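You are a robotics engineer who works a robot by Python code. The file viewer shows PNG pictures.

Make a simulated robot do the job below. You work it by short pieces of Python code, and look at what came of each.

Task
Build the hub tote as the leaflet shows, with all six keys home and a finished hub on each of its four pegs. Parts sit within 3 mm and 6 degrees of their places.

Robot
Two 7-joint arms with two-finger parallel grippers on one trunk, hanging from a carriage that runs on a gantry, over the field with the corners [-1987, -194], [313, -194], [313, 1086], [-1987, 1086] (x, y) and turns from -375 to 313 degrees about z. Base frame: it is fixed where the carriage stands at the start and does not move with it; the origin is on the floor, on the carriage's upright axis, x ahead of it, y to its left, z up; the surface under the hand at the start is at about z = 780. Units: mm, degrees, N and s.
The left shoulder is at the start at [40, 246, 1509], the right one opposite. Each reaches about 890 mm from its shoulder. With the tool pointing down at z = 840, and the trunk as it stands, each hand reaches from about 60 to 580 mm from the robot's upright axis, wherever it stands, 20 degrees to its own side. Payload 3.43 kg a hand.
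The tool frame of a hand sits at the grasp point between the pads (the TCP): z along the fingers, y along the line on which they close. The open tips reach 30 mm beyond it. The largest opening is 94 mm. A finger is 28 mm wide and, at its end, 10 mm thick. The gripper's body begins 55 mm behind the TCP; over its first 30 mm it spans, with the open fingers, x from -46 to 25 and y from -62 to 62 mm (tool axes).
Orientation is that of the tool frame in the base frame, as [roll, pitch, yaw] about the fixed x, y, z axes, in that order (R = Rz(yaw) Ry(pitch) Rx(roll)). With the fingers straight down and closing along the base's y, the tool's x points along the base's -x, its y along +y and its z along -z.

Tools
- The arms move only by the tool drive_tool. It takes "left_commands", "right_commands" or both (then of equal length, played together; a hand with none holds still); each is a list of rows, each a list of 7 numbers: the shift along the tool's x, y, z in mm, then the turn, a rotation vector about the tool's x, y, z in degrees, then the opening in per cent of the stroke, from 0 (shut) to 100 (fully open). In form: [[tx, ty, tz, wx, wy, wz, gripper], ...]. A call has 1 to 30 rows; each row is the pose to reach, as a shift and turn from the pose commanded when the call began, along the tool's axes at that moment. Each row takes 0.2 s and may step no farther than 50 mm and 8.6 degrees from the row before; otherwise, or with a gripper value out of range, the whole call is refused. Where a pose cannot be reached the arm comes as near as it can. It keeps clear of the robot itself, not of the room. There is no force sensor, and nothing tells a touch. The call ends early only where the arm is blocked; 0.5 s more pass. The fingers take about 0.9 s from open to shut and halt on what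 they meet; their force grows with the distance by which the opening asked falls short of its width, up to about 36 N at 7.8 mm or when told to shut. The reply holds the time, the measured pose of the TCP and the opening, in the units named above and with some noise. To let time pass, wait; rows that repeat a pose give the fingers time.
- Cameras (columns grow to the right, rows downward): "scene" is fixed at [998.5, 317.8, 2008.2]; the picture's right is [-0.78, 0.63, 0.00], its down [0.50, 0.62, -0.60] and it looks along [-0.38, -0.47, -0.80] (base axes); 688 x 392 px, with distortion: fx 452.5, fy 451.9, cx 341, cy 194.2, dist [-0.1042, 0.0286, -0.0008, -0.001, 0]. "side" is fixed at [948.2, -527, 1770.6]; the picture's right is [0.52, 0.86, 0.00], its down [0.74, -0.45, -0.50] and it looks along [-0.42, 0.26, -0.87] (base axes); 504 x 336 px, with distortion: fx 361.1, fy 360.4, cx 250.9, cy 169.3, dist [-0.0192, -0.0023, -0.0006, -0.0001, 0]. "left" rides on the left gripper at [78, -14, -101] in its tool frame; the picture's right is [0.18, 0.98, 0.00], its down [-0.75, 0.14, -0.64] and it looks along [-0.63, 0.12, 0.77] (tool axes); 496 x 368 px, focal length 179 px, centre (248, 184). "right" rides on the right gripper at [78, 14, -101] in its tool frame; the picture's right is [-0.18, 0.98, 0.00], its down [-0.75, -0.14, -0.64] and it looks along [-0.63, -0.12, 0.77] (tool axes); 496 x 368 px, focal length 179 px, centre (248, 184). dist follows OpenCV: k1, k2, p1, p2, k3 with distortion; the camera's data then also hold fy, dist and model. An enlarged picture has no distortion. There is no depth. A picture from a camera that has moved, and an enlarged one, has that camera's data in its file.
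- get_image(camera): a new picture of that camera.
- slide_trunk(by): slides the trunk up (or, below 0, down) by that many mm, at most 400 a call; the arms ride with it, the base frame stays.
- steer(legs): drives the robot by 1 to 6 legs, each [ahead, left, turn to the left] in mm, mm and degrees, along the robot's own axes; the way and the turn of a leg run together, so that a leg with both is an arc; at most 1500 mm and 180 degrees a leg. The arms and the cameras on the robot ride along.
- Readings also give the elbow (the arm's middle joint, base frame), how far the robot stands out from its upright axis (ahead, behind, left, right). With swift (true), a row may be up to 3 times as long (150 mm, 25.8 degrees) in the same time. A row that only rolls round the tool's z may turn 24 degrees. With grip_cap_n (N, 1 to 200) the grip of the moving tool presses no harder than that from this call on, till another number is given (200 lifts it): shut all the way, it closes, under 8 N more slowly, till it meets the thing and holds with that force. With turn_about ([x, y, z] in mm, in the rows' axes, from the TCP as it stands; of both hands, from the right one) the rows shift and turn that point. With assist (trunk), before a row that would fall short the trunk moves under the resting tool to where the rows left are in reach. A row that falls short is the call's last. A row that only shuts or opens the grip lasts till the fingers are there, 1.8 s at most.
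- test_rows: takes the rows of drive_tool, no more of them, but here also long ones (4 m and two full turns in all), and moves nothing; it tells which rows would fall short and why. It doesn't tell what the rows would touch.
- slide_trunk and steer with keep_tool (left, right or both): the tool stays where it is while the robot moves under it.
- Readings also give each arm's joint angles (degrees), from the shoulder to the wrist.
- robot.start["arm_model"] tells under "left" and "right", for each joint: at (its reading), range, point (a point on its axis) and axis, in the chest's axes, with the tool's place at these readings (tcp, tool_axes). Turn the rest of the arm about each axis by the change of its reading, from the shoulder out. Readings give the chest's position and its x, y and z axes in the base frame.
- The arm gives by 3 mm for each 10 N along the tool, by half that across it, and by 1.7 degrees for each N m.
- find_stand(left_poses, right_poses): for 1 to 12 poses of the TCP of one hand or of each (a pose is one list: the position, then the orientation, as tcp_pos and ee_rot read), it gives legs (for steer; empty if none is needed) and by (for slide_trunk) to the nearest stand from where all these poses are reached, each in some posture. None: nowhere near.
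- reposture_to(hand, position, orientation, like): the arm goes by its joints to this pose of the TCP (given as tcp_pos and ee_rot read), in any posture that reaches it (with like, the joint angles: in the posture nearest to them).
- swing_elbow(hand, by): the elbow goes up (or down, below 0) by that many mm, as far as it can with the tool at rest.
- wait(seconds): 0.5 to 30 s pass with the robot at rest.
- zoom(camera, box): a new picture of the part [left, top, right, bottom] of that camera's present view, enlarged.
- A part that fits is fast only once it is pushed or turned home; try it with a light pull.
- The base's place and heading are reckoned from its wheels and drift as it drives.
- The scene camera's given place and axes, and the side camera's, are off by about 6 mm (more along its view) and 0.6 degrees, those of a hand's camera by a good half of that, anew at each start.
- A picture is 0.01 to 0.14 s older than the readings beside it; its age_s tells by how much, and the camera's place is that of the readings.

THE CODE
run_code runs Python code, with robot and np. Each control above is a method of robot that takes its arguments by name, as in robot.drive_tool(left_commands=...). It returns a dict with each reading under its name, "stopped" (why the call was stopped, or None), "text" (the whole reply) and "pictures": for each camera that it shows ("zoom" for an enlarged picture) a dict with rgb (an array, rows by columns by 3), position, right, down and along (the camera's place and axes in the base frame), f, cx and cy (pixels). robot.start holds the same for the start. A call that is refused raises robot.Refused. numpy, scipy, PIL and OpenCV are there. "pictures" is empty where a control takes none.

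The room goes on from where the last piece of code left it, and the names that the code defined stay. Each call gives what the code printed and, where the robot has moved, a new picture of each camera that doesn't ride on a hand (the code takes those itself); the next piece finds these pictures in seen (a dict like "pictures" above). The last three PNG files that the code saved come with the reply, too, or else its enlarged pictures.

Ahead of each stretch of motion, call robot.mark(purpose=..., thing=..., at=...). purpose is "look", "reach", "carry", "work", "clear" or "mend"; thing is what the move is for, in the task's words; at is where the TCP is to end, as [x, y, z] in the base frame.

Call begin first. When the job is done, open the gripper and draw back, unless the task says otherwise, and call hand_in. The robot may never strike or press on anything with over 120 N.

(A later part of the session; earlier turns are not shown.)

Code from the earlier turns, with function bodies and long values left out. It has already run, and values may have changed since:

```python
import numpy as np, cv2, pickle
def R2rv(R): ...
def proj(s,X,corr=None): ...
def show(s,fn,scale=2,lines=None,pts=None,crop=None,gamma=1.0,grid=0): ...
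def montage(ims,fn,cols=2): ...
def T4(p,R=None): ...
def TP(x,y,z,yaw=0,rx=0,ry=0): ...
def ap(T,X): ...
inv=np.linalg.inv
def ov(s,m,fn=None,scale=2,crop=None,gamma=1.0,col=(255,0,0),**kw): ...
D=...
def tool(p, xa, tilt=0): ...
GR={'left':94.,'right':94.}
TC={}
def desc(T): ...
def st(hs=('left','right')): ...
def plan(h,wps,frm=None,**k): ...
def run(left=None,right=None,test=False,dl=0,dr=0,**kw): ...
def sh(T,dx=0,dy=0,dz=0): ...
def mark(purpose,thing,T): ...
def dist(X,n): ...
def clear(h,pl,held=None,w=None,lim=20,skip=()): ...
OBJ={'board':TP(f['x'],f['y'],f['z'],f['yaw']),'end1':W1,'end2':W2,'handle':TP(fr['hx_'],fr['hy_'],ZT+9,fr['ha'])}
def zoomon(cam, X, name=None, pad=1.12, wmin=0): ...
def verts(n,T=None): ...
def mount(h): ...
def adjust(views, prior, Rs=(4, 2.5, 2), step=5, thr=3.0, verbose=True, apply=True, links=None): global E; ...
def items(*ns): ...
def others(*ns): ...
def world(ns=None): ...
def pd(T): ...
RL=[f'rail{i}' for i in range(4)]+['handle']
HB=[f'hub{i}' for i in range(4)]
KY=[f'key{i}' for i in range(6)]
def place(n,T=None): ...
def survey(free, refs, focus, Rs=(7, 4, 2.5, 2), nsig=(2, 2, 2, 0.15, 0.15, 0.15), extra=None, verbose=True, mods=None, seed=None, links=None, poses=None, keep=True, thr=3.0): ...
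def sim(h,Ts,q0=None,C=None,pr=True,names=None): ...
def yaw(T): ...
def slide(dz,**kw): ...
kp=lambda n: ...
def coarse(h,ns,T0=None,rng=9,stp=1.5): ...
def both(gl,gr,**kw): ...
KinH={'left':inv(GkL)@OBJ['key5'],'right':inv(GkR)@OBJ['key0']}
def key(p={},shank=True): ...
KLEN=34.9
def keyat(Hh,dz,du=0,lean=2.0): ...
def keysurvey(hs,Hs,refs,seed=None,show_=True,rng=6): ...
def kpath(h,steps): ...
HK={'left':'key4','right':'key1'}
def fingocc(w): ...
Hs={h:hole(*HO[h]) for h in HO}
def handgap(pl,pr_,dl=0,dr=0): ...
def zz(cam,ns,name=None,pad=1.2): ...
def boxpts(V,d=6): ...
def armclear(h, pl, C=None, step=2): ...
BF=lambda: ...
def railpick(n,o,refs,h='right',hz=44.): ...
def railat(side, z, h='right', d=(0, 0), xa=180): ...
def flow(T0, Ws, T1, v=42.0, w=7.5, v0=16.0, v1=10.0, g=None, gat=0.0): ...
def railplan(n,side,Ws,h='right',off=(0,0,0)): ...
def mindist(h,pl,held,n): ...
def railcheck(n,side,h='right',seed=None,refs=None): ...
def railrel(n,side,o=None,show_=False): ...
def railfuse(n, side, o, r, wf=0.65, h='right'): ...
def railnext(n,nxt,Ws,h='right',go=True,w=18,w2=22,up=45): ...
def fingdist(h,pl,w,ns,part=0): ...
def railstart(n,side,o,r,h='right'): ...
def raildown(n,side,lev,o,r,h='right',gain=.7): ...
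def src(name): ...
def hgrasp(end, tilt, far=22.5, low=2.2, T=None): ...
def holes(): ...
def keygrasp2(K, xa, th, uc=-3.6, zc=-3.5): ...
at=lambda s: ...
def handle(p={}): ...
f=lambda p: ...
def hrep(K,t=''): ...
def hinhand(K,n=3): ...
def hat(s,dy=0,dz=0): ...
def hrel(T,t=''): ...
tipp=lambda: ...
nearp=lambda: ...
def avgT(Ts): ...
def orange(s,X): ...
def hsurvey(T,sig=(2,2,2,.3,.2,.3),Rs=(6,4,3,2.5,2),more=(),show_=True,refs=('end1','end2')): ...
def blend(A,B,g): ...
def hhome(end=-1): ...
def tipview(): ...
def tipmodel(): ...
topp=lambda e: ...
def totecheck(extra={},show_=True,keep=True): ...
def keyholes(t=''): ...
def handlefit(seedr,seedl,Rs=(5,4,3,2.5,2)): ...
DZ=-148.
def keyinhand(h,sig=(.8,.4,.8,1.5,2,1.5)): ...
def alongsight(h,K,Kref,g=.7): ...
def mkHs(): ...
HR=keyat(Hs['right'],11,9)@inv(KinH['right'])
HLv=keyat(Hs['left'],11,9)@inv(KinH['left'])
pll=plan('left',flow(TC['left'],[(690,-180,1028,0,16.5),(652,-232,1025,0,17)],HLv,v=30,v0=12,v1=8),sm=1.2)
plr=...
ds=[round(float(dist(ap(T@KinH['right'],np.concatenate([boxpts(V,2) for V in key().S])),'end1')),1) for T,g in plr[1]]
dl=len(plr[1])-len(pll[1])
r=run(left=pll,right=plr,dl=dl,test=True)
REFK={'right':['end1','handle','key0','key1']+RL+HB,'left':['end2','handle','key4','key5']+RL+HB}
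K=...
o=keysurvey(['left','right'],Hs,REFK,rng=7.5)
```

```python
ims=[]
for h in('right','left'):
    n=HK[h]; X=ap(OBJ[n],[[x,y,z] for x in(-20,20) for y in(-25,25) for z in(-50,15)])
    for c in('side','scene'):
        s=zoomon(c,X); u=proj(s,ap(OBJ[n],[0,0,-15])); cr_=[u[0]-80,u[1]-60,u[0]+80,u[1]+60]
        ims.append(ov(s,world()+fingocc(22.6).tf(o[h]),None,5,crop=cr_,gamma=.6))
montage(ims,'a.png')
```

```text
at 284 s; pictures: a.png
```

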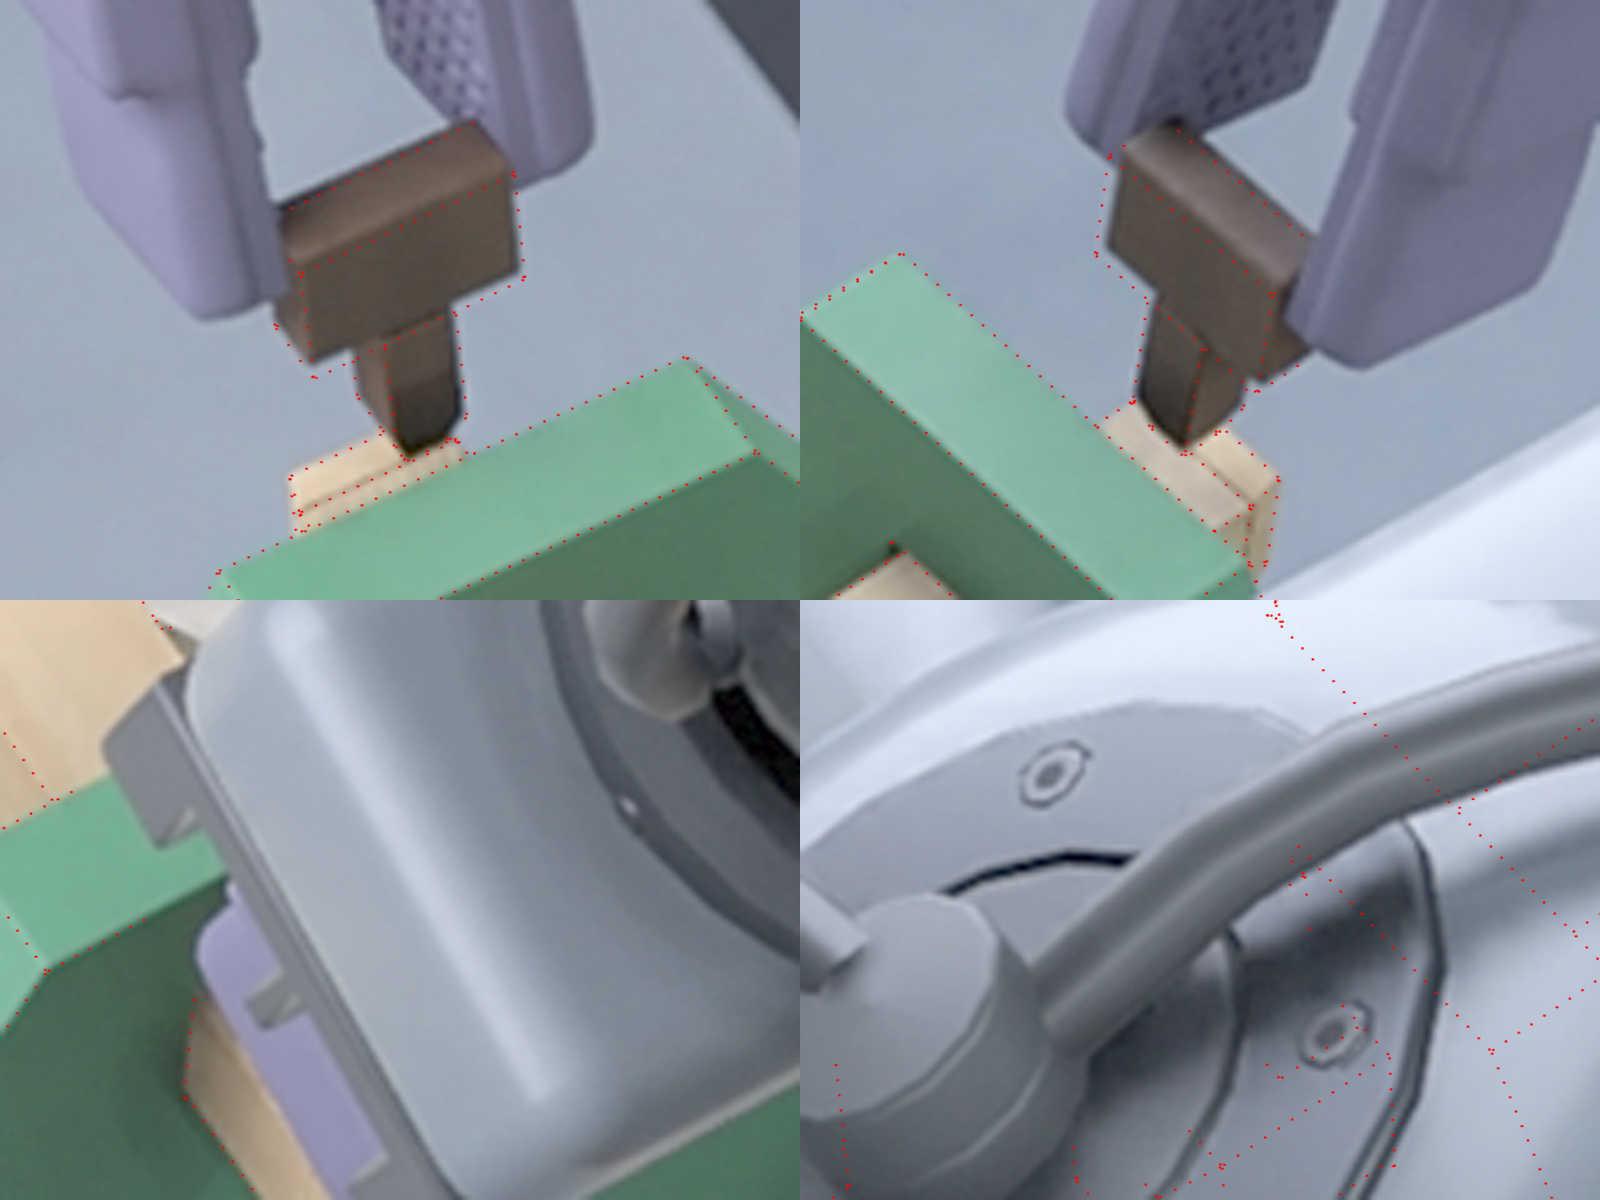

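```python
n='key2'; X=ap(OBJ[n],[[x,y,z] for x in(-20,20) for y in(-25,25) for z in(-50,15)])
occ=fingocc(22.6).tf(o['right'])+others(n,'end1','handle'); it=items(n,'end1','handle')
vs=[(zoomon(c,X,c+'k_'),it,occ) for c in('side','scene','side','scene')]+[(o['views'][3],items(n),occ)]
o3=adjust(vs,{n:np.array([1.5,1,1.5,1,1.5,1.])},Rs=(4,2.5,2),step=3,verbose=True)
d=inv(Hs['right'])@o3[n]; print('tip',ap(d,[0,0,-KLEN]),'top',d[:3,3],'rot',R2rv(d[:3,:3]))
Kfix=inv(o['right'])@o3[n]; print(Kfix[:3,3],KinH['right'][:3,3]); OBJ[n]=o3[n]
ims=[]
for s,_,_ in vs[:2]:
    u=proj(s,ap(OBJ[n],[0,0,-15])); ims.append(ov(s,world()+fingocc(22.6).tf(o['right']),None,5,crop=[u[0]-80,u[1]-60,u[0]+80,u[1]+60],gamma=.6))
ims.append(ov(o['views'][3],world(),None,1.6,gamma=.6)); montage(ims,'a.png')
```

```text
si/key2:78:0.16 si/end1:328:0.16 si/handle:124:0.28 sc/key2:63:0.29 sc/end1:238:0.25 sc/handle:195:0.24 si/key2:78:0.17 si/end1:328:0.15 si/handle:124:0.28 sc/key2:63:0.27 sc/end1:237:0.24 sc/handle:192:0.23 ri/key2:158:0.49
  key2 [ 0.8  -0.42  0.53  0.82  0.97 -0.5 ] +- [0.04 0.08 0.04 0.2  0.16 0.31]
tip [10.13 -2.31 10.06] top [11.08 -2.6  44.94] rot [0.48 1.57 0.17]
[-11.24   0.28  23.06] [-11.91  -0.12  23.75]
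at 284 s; pictures: a.png
```

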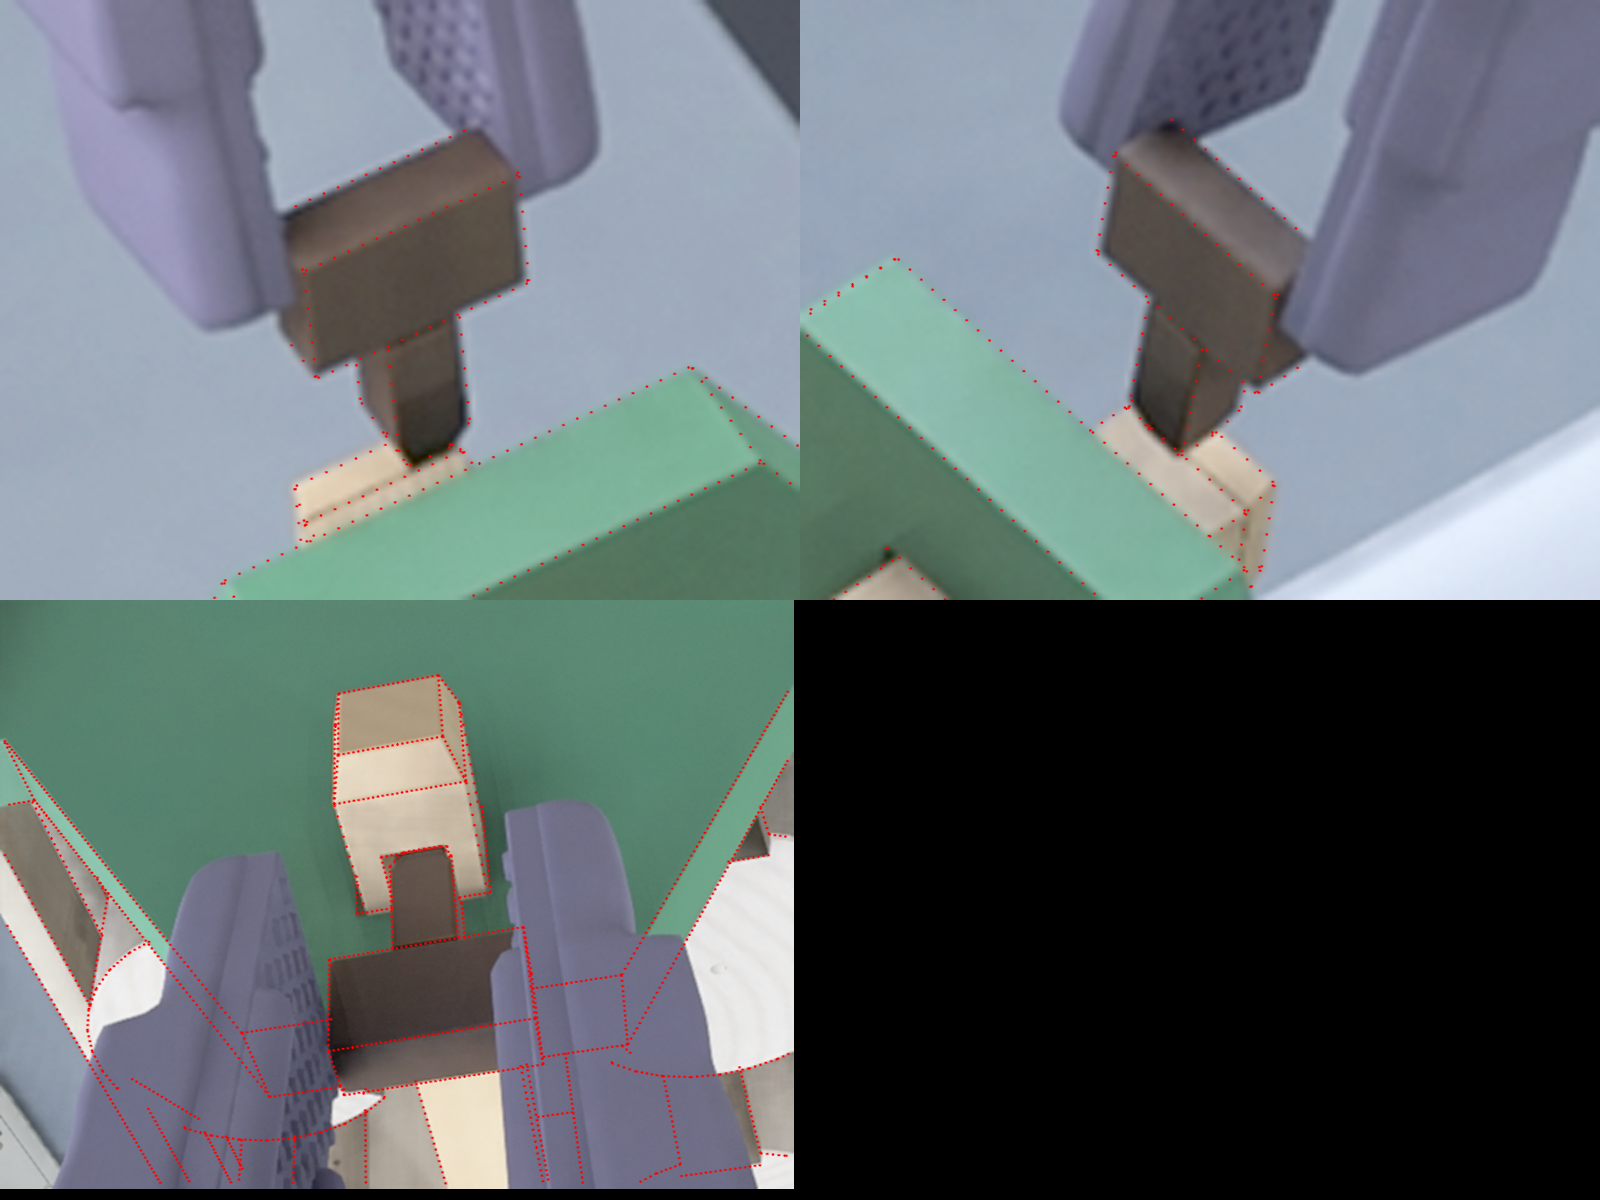

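```python
KinH['right']=Kfix
for h in('left','right'): TC[h]=o[h]
pls={h:kpath(h,[(6.5,3.2,{'v':5}),(3.,.7,{'v':3})]) for h in('left','right')}; print([len(p[1]) for p in pls.values()])
mark('carry','key',pls['right'][1][-1][0]); run(**pls); st()
o=keysurvey(['left','right'],Hs,REFK,seed={h:TC[h] for h in TC})
```

```text
[4, 5]
left p=[ 627.76 -245.41 1015.9 ] xa=0.20 tilt=19.60 side=-0.00 w 22.6 q [63.8, 21.2, -99.2, 83.0, -64.4, -2.5, 9.5]
right p=[ 325.36 -244.19 1017.2 ] xa=179.55 tilt=12.90 side=-0.19 w 22.6 q [27.7, 55.0, -98.7, 131.8, -23.7, -65.4, 79.0]
t 285.3 chest [304.7, -34.4, 1525.0] base [304.0, -34.8, -40.4]
left seen p=[ 628.69 -247.15 1012.09] xa=0.21 tilt=19.58 side=0.05 minus commanded [-0.76 -0.9  -0.59] [0.36 0.   0.17]
right seen p=[ 328.64 -244.25 1012.81] xa=179.52 tilt=12.82 side=0.00 minus commanded [-0.38  0.39 -0.28] [-0.12  0.06  0.17]
left key tip in hole frame [-0.06 -0.63  2.41] top [ 1.16 -0.85 37.29] rot [0.36 2.01 0.18]
right key tip in hole frame [ 1.14 -0.32  2.7 ] top [ 2.32 -0.39 37.58] rot [0.11 1.94 0.17]
at 285 s; pictures: scene, side, a.png
```

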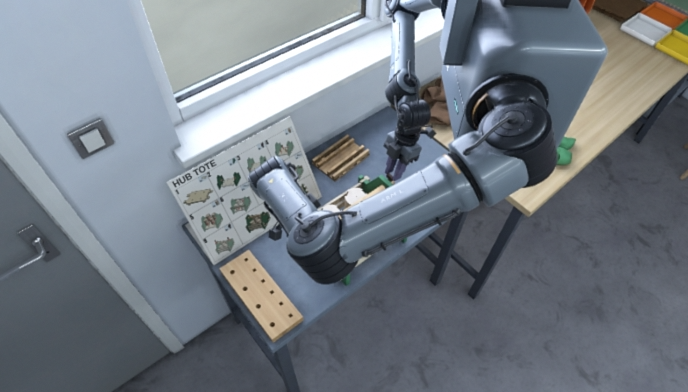

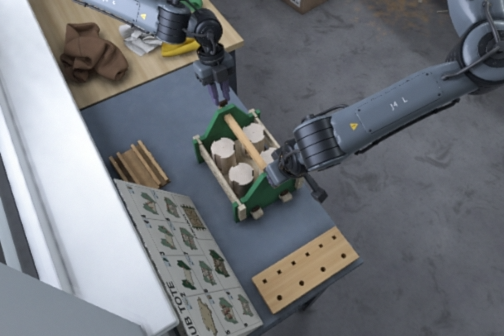

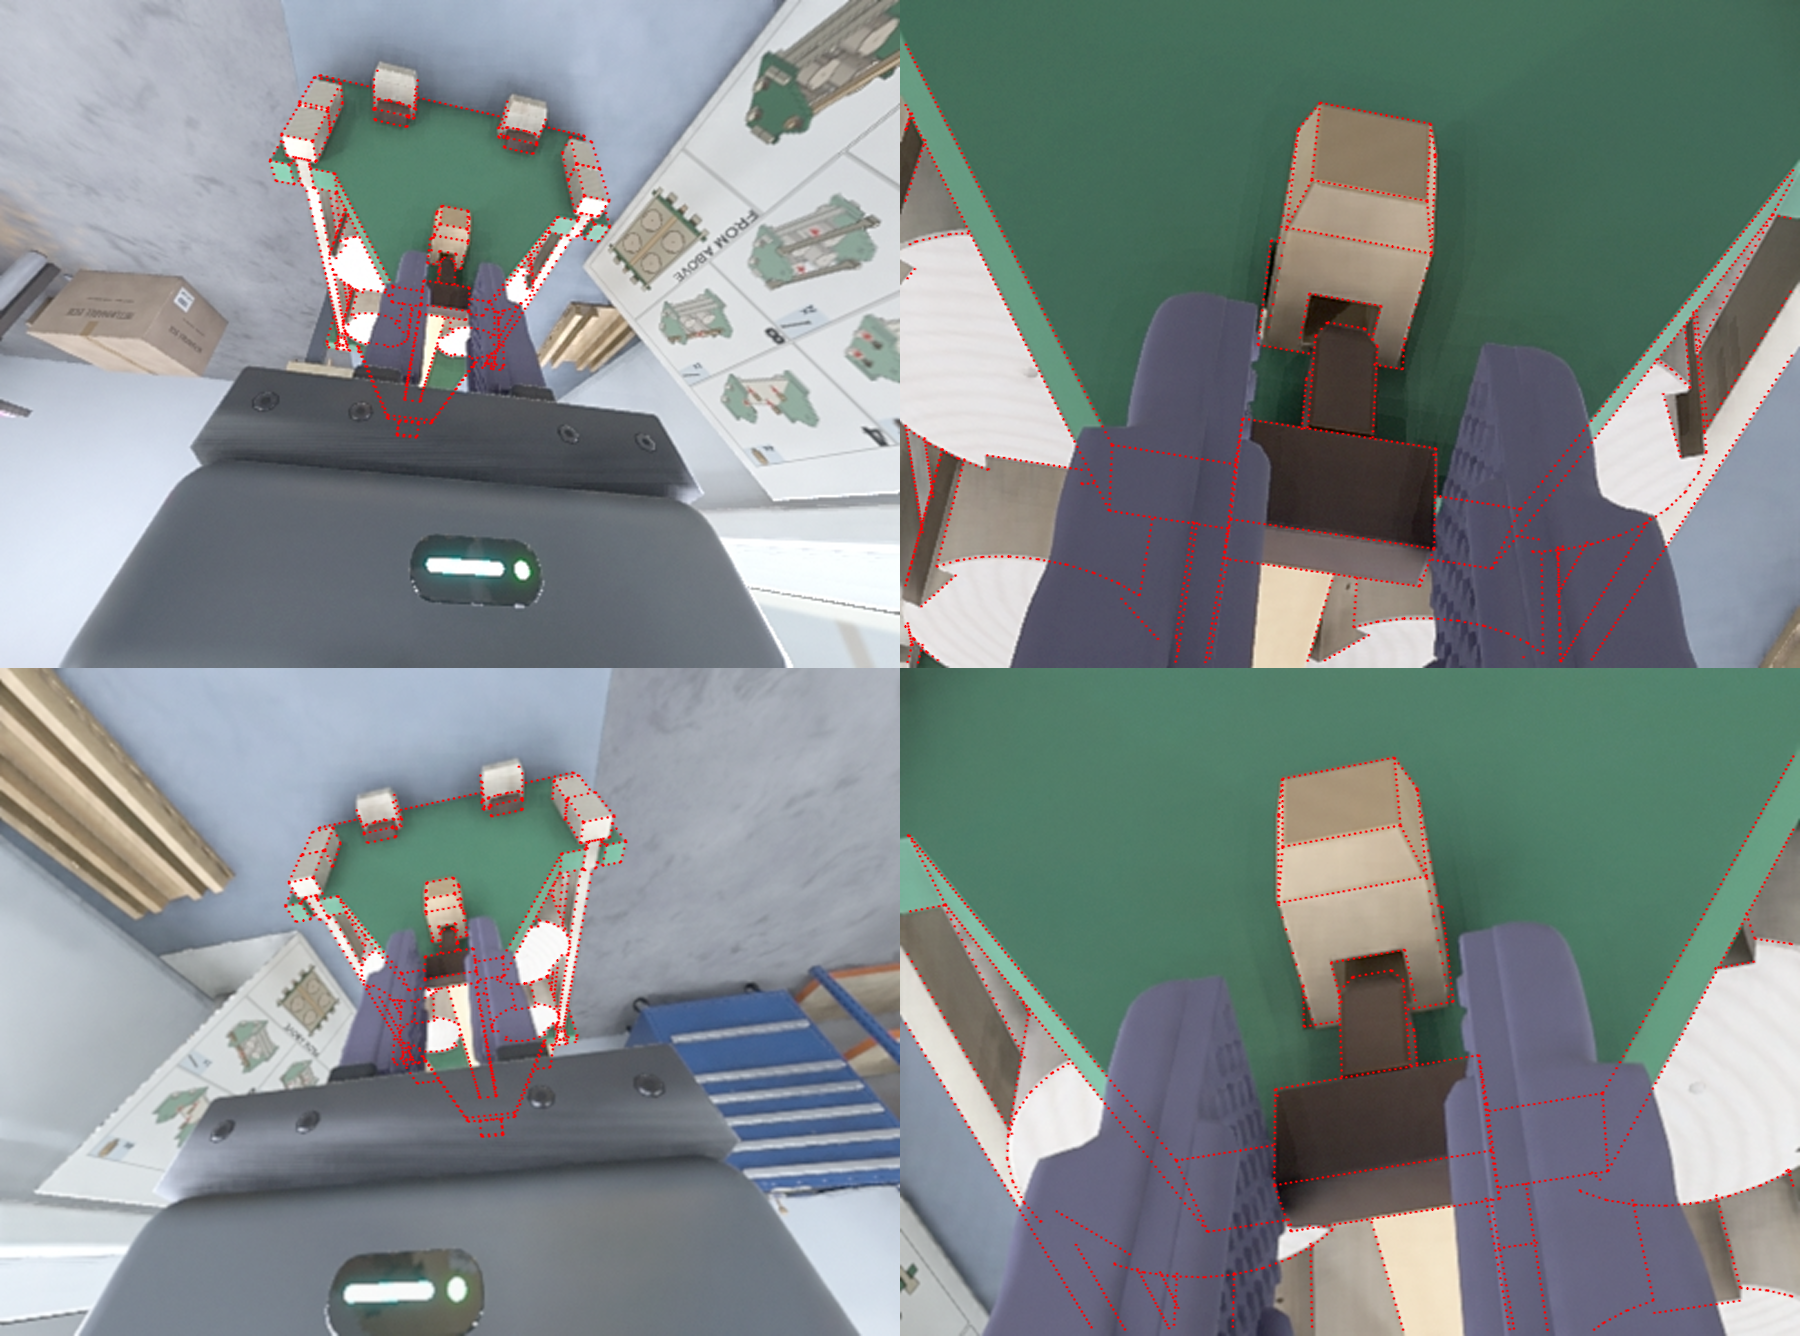

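```python
for h in('left','right'): TC[h]=o[h]
TC['left']=sh(TC['left'],0,.3,0)
def kpath2(h,steps): return plan(h,[(keyat(Hs[h],dz,du,ln)@inv(KinH[h]),op) for dz,du,ln,op in steps],sm=1)
pls={h:kpath2(h,[(.5,-.05,2.,{'v':2.5}),(-8.,-.1,1.5,{'v':3.5})]) for h in('left','right')}; print([len(p[1]) for p in pls.values()])
mark('work','key: push home in the handle',pls['right'][1][-1][0]); run(**pls); st()
o=keysurvey(['left','right'],Hs,REFK,seed={h:TC[h] for h in TC})
```

```text
[5, 5]
left p=[ 627.86 -246.41 1004.5 ] xa=-0.07 tilt=19.20 side=0.36 w 22.6 q [63.0, 20.7, -99.9, 81.8, -63.3, -3.1, 8.1]
right p=[ 327.66 -245.79 1004.9 ] xa=179.46 tilt=12.60 side=0.29 w 22.6 q [27.5, 54.3, -98.8, 129.7, -23.0, -63.9, 78.4]
t 286.7 chest [304.7, -34.4, 1525.0] base [304.0, -34.8, -40.4]
left seen p=[ 628.37 -246.64 1001.77] xa=-0.28 tilt=19.16 side=0.36 minus commanded [ 0.2  -0.4  -0.12] [ 0.03  0.09 -0.32]
right seen p=[ 329.77 -245.08 1001.61] xa=179.46 tilt=12.51 side=0.20 minus commanded [-0.53 -0.43 -0.63] [ 0.09 -0.14  0.11]
left key tip in hole frame [ 0.02 -0.25 -8.08] top [ 0.98 -0.27 26.8 ] rot [ 0.03  1.59 -0.32]
right key tip in hole frame [ 0.3   0.32 -8.59] top [ 1.29  0.37 26.29] rot [-0.09  1.64  0.11]
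at 287 s; pictures: scene, side, a.png
```

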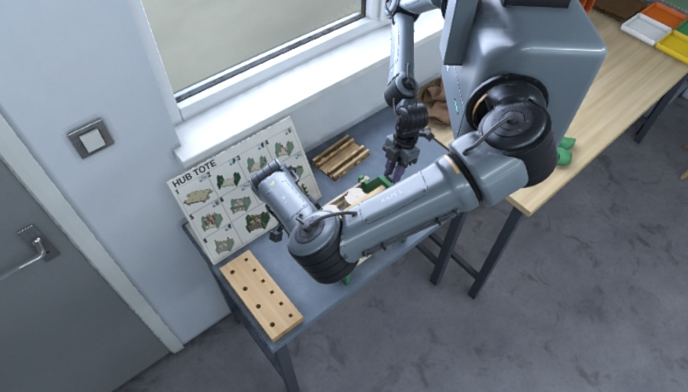

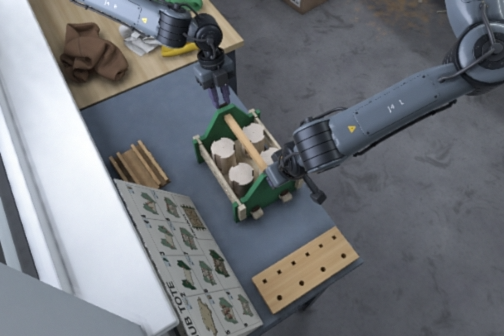

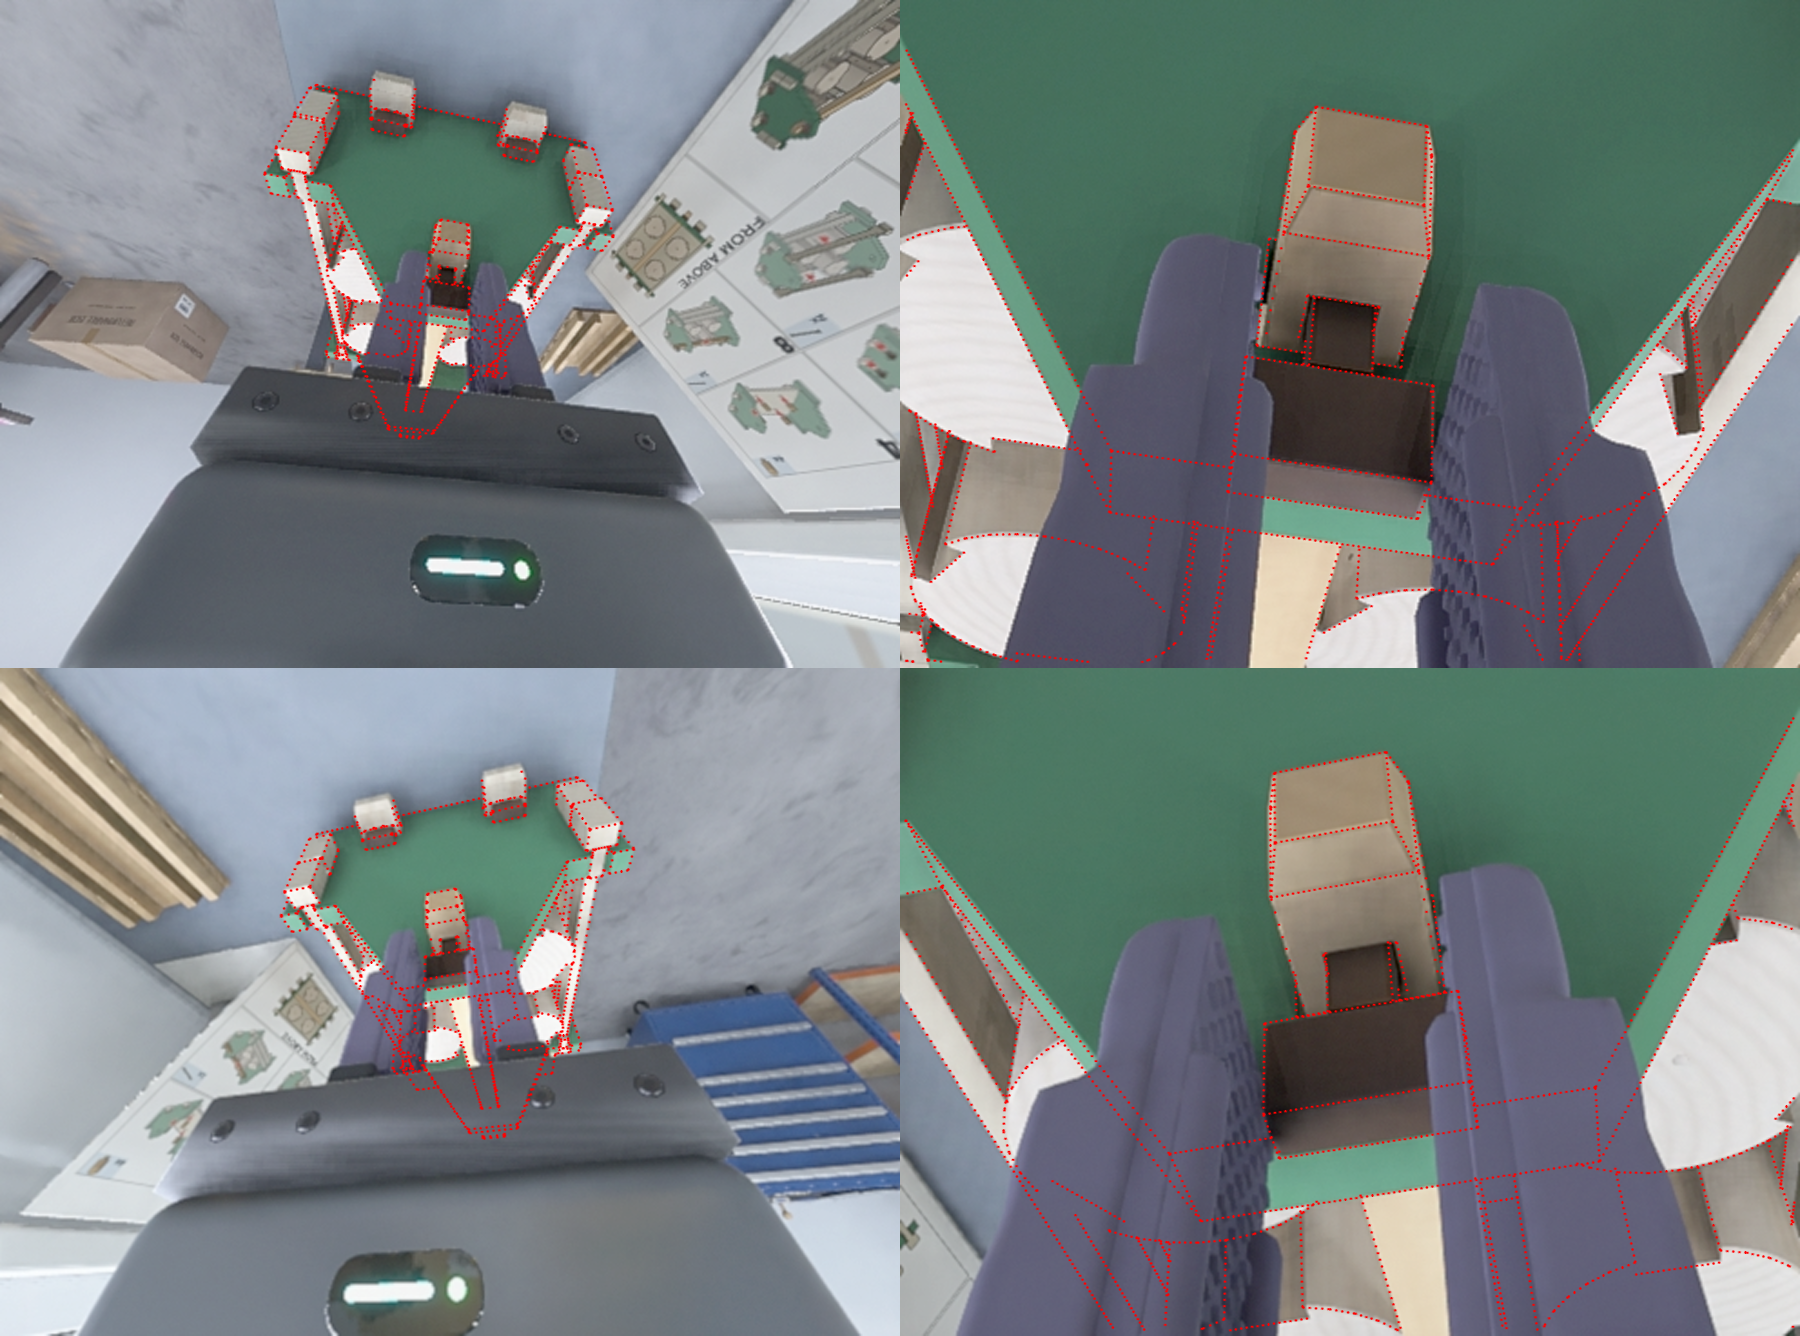

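```python
for h in('left','right'): TC[h]=blend(TC[h],o[h],.6); TC[h][2,3]=o[h][2,3]
pls={h:kpath2(h,[(-16,-.05,1.,{'v':4.5}),(-21.,-.05,.6,{'v':3})]) for h in('left','right')}; print([len(p[1]) for p in pls.values()])
mark('work','key: push home in the handle',pls['right'][1][-1][0]); run(**pls); st()
o=keysurvey(['left','right'],Hs,REFK,seed={h:sh(TC[h],0,0,1.3) for h in TC})
```

```text
[5, 5]
left p=[ 626.46 -245.91  993.7 ] xa=0.38 tilt=18.20 side=0.54 w 22.6 q [62.1, 20.3, -100.4, 80.8, -62.1, -4.5, 7.8]
right p=[ 329.56 -244.99  994.5 ] xa=178.85 tilt=11.70 side=-0.19 w 22.6 q [26.6, 52.7, -97.9, 127.6, -24.4, -64.3, 79.6]
t 288.0 chest [304.9, -34.4, 1525.1] base [304.0, -34.8, -40.4]
left seen p=[ 627.26 -246.49  990.71] xa=0.18 tilt=18.13 side=0.46 minus commanded [-0.1  -0.25  1.48] [-0.07 -0.04  0.15]
right seen p=[ 330.56 -244.31  991.32] xa=179.04 tilt=11.85 side=-0.10 minus commanded [-0.55  0.34  1.82] [-0.23 -0.37 -0.31]
left key tip in hole frame [ -0.1   -0.37 -19.53] top [ 0.24 -0.33 15.36] rot [-0.07  0.56  0.14]
right key tip in hole frame [  0.15  -0.03 -19.07] top [ 0.74 -0.17 15.82] rot [ 0.22  0.97 -0.31]
at 288 s; pictures: scene, side, a.png
```

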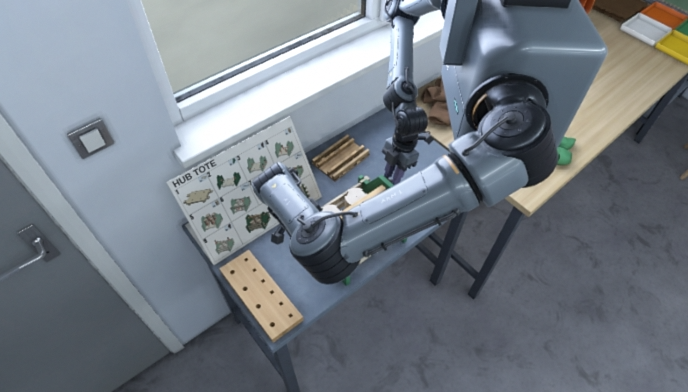

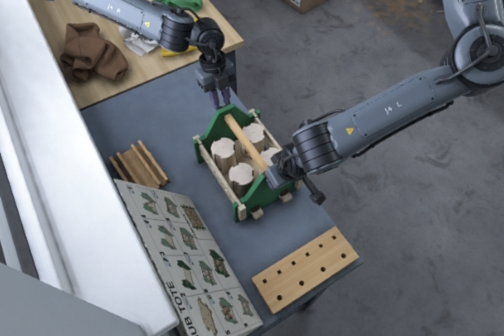

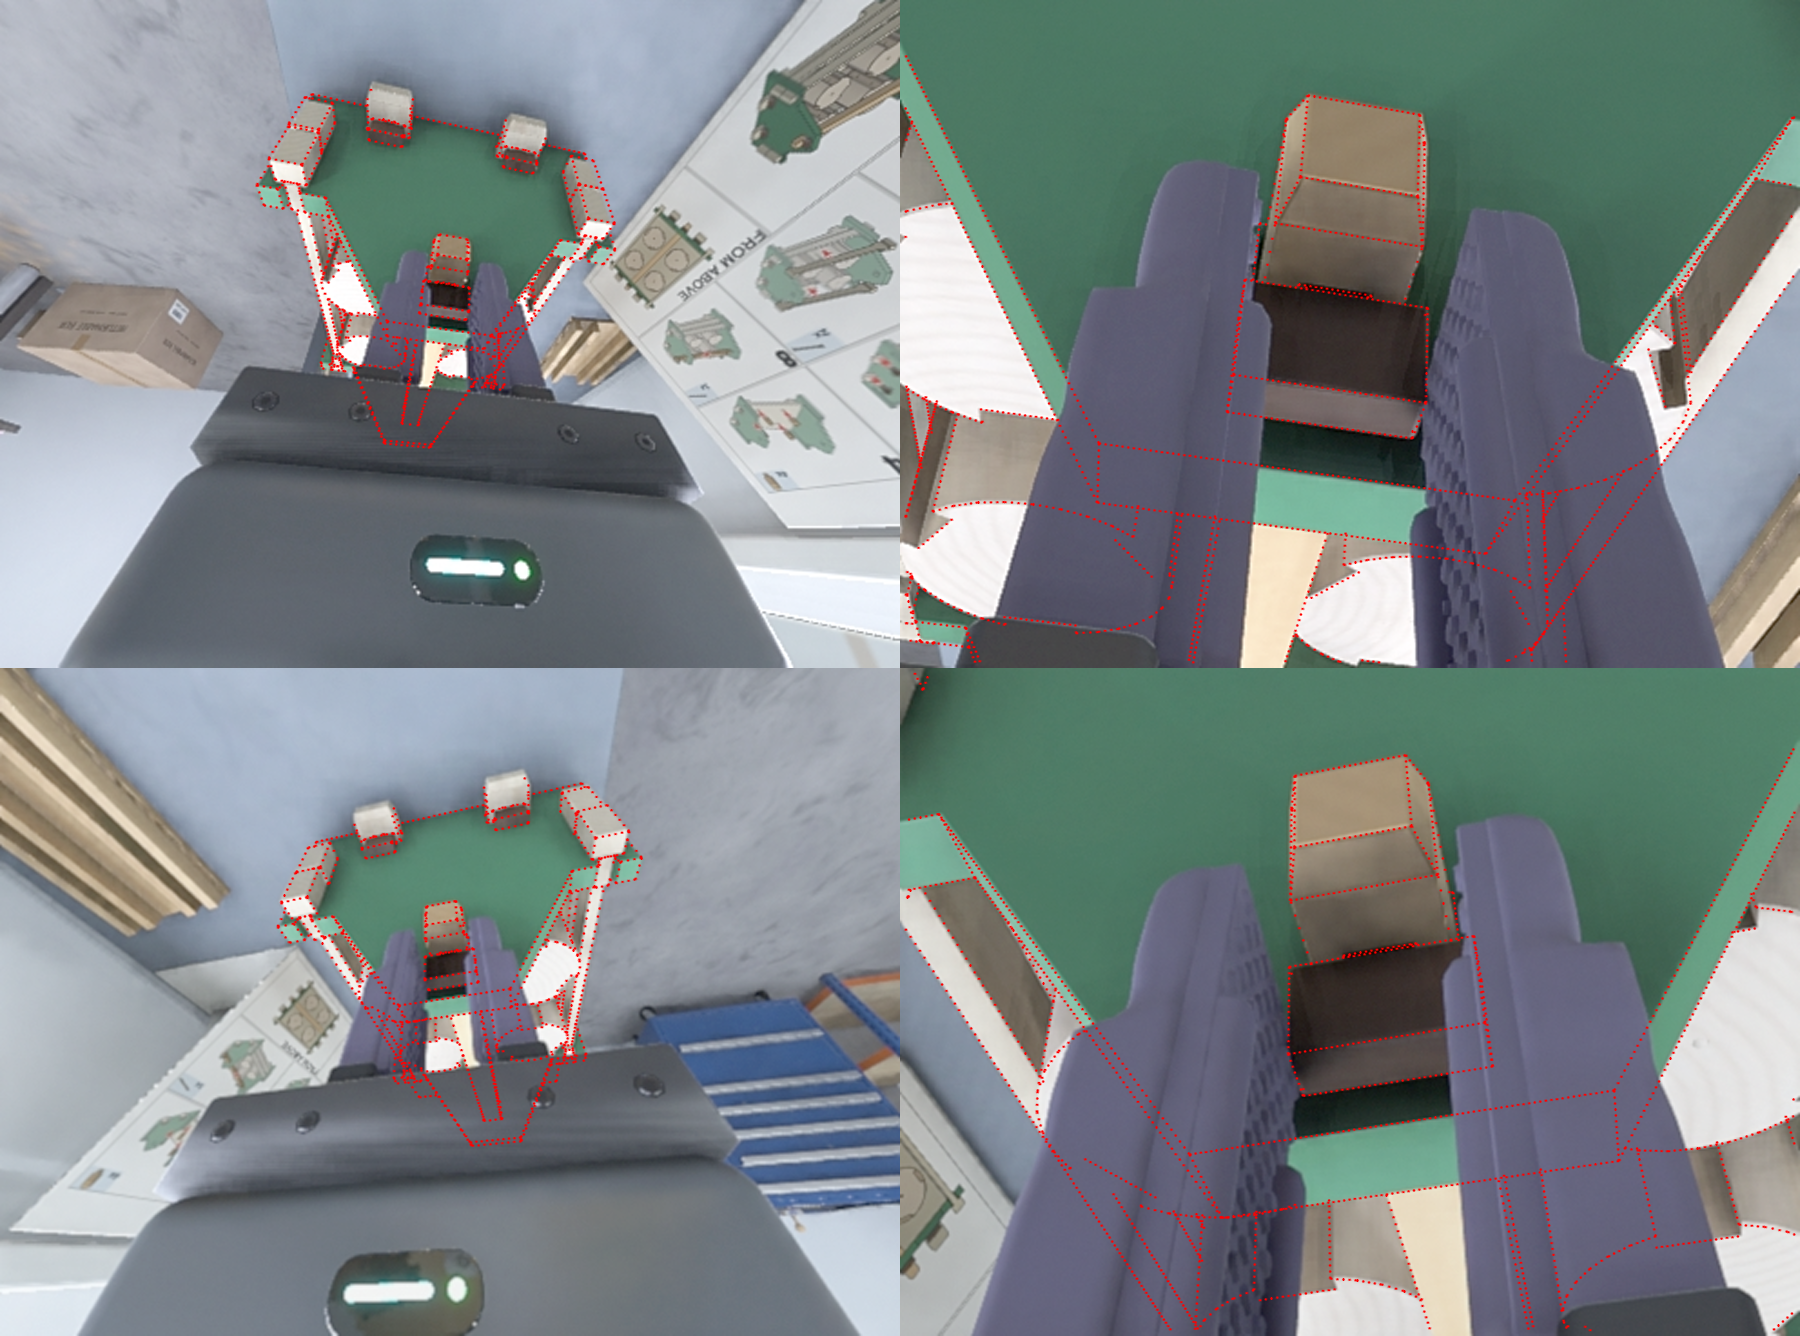

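```python
for h in('left','right'): place(HK[h],OBJ[HK[h]])
TR,TL=TC['right'],TC['left']
RE=tool([215,-262,1040],180,12); LE=tool([745,-135,1040],0,17)
gs=dict(GR); GR.update(left=36,right=36)
plr=plan('right',flow(TR,[(TR[0,3]-10,TR[1,3],TR[2,3]+13,179.4,12),(280,-250,1030,180,12)],RE,v=34,v0=9,v1=12),sm=1.2)
pll=plan('left',flow(TL,[(TL[0,3]+10,TL[1,3],TL[2,3]+13,0,18),(672,-225,1030,0,17.5)],LE,v=34,v0=9,v1=12),sm=1.2)
clear('right',plr,lim=15); clear('left',pll,lim=15); r=run(left=pll,right=plr,test=True); GR.update(gs); assert 'every row' in r['text']
mark('clear','key',TR); both(36,36)
mark('clear','hub tote',RE); run(left=pll,right=plr); st()
```

```text
right 7 rows; near: {'finger-end1': (3.5, 0), 'finger-handle': (8.7, 0), 'finger-key2': (5.7, 1)}
left 9 rows; near: {'finger-end2': (6.1, 0), 'finger-handle': (8.9, 0), 'finger-key3': (5.7, 0)}
test 9 rows: every row is in reach
left p=[ 744.67 -134.62 1042.2 ] xa=0.15 tilt=17.20 side=0.18 w 35.9 q [68.9, 42.9, -100.7, 92.8, -65.6, 0.8, -1.5]
right p=[ 213.16 -260.38 1044.4 ] xa=179.94 tilt=12.20 side=0.19 w 35.6 q [25.4, 73.8, -122.8, 140.7, 29.8, -55.0, 31.8]
t 291.0 chest [303.4, -34.7, 1523.3] base [304.0, -34.8, -40.4]
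at 291 s; pictures: scene, side
```

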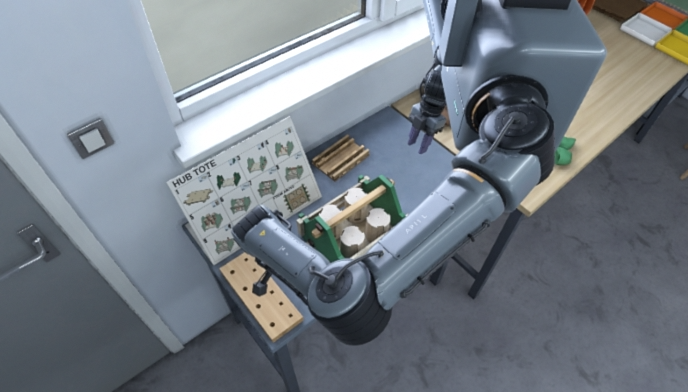

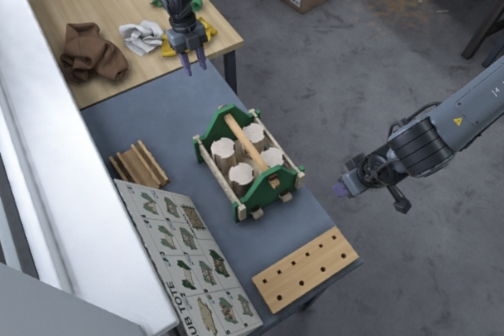

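```python
ALL=['board','end1','end2','handle']+RL+HB+KY
sdr=coarse('right',['end1','handle','key0','key1','key2']+RL,rng=7.5); sdl=coarse('left',['end2','handle','holder','key3','key4','key5']+RL,rng=7.5)
free={'board':(.7,.7,.2,.1,.1,.3),'end1':(.7,.7,.1,.5,.1,.3),'end2':(.7,.7,.1,.5,.1,.3),'handle':(.7,1,.4,.1,.5,.2)}
free.update({n:(.7,1,.4,.1,.7,.2) for n in RL}); free.update({n:(.8,.8,.4,.3,.3,1.5) for n in HB}); free.update({n:(.8,.8,1.,1.5,1.5,2) for n in KY})
q4=[ap(BF(),[[x+a,y+b,z] for a in(-65,65) for b in(-80,80) for z in(-20,120)]) for x in(-55,55) for y in(-75,75)]
o=survey(free,['holder'],{'side':[topp('end2'),topp('end1')]+q4,'scene':[topp('end2'),topp('end1')]+q4,'right':[None,verts('end1'),kp('key2')],'left':[None,verts('end2'),kp('key3')]},nsig=(1.5,1.5,1.5,.2,.2,.3),Rs=(5,3,2.5,2),seed={'right':sdr,'left':sdl},verbose=False)
B=inv(OBJ['board']); print()
for n in ALL[1:]:
    d=B@OBJ[n]; c=ap(d,[0,0,{'end':100,'rai':18}.get(n[:3],0)]); print('%-7s across %7.2f along %8.2f z %7.2f  yaw %7.2f lean %.2f'%(n,*c,yaw(d),np.degrees(np.arccos(min(d[2,2],1)))))
vs=o['views']; montage([show(s,None,900/s['rgb'].shape[1],gamma=.75) for s in(zz('side',ALL),zz('scene',ALL),vs[13],vs[16])],'a.png')
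montage([ov(s,world(),None,900/s['rgb'].shape[1],gamma=.75) for s in(zz('side',ALL),zz('scene',ALL),vs[13],vs[16])],'b.png')
```

```text
right coarse (np.float64(12.610030616130652), array([-1.5,  3. ,  3. ]))
left coarse (np.float64(12.944483972320416), array([ 0. , -1.5, -1.5]))
board [ 476.95 -245.3   810.82] yaw=-90.43 up=[-0.02 -0.02]
end1 [ 358.39 -244.92  776.95] yaw=89.52 up=[0.01 0.04]
end2 [ 594.55 -245.91  776.98] yaw=89.65 up=[-0.11  0.01]
handle [ 477.07 -245.59  946.11] yaw=-90.39 up=[ 0.01 -0.29]
rail0 [ 475.56 -341.81  817.36] yaw=-90.37 up=[-0.03  0.44]
rail1 [ 477.53 -149.24  817.05] yaw=-90.29 up=[-0.01 -0.08]
rail2 [ 476.69 -148.61  852.75] yaw=-90.29 up=[ 0.   -0.78]
rail3 [ 475.74 -341.9   852.9 ] yaw=-90.24 up=[-0.   -0.31]
hub0 [ 427.4  -194.83  905.38] yaw=59.33 up=[-0.13  0.1 ]
hub1 [ 426.91 -296.04  905.35] yaw=59.88 up=[-0.27 -0.17]
hub2 [ 527.54 -295.01  905.3 ] yaw=60.22 up=[-0.11 -0.2 ]
hub3 [ 528.31 -195.03  905.37] yaw=179.41 up=[0.08 0.02]
key0 [ 346.46 -293.95  826.38] yaw=179.67 up=[-0.59 -0.38]
key1 [ 346.99 -193.99  826.71] yaw=-179.97 up=[-0.46 -0.17]
key2 [ 347.28 -244.95  970.76] yaw=178.33 up=[-2.03  0.51]
key3 [ 606.57 -246.89  970.84] yaw=-0.38 up=[-1.15 -0.79]
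key4 [ 606.38 -296.65  826.65] yaw=-0.73 up=[ 0.04 -0.25]
key5 [ 607.03 -196.45  826.48] yaw=0.88 up=[ 0.29 -0.4 ]
right seen p=[ 214.63 -261.33 1041.6 ] xa=179.98 tilt=12.08 side=0.15 minus commanded [-0.37  0.67  1.6 ] [ 0.15 -0.08 -0.02]
left seen p=[ 746.41 -134.49 1039.69] xa=0.27 tilt=17.23 side=0.15 minus commanded [ 1.41  0.51 -0.31] [-0.16  0.23  0.27]

end1    across    0.42 along  -118.53 z   66.18  yaw  179.96 lean 0.07
end2    across   -0.32 along   117.42 z   66.11  yaw -179.92 lean 0.10
handle  across    0.24 along     0.18 z  135.29  yaw    0.05 lean 0.27
rail0   across   96.37 along    -0.67 z   24.58  yaw    0.07 lean 0.47
rail1   across  -96.04 along    -0.15 z   24.19  yaw    0.14 lean 0.06
rail2   across  -96.46 along    -0.96 z   59.89  yaw    0.14 lean 0.75
rail3   across   96.68 along    -0.46 z   60.12  yaw    0.19 lean 0.28
handle  across    0.24 along     0.18 z  135.29  yaw    0.05 lean 0.27
hub0    across  -50.14 along   -49.89 z   94.56  yaw  149.76 lean 0.16
hub1    across   51.07 along   -49.62 z   94.58  yaw  150.31 lean 0.28
hub2    across   49.29 along    51.00 z   94.48  yaw  150.65 lean 0.19
hub3    across  -50.70 along    51.02 z   94.51  yaw  -90.16 lean 0.12
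key0    across   49.63 along  -130.12 z   15.63  yaw  -89.89 lean 0.67
key1    across  -50.34 along  -130.34 z   15.92  yaw  -89.54 lean 0.46
key2    across    0.56 along  -129.61 z  160.00  yaw  -91.23 lean 2.07
key3    across    0.55 along   129.69 z  159.97  yaw   90.05 lean 1.36
key4    across   50.37 along   129.81 z   15.80  yaw   89.70 lean 0.23
key5    across  -49.83 along   129.71 z   15.59  yaw   91.31 lean 0.49
at 291 s; pictures: a.png, b.png
```

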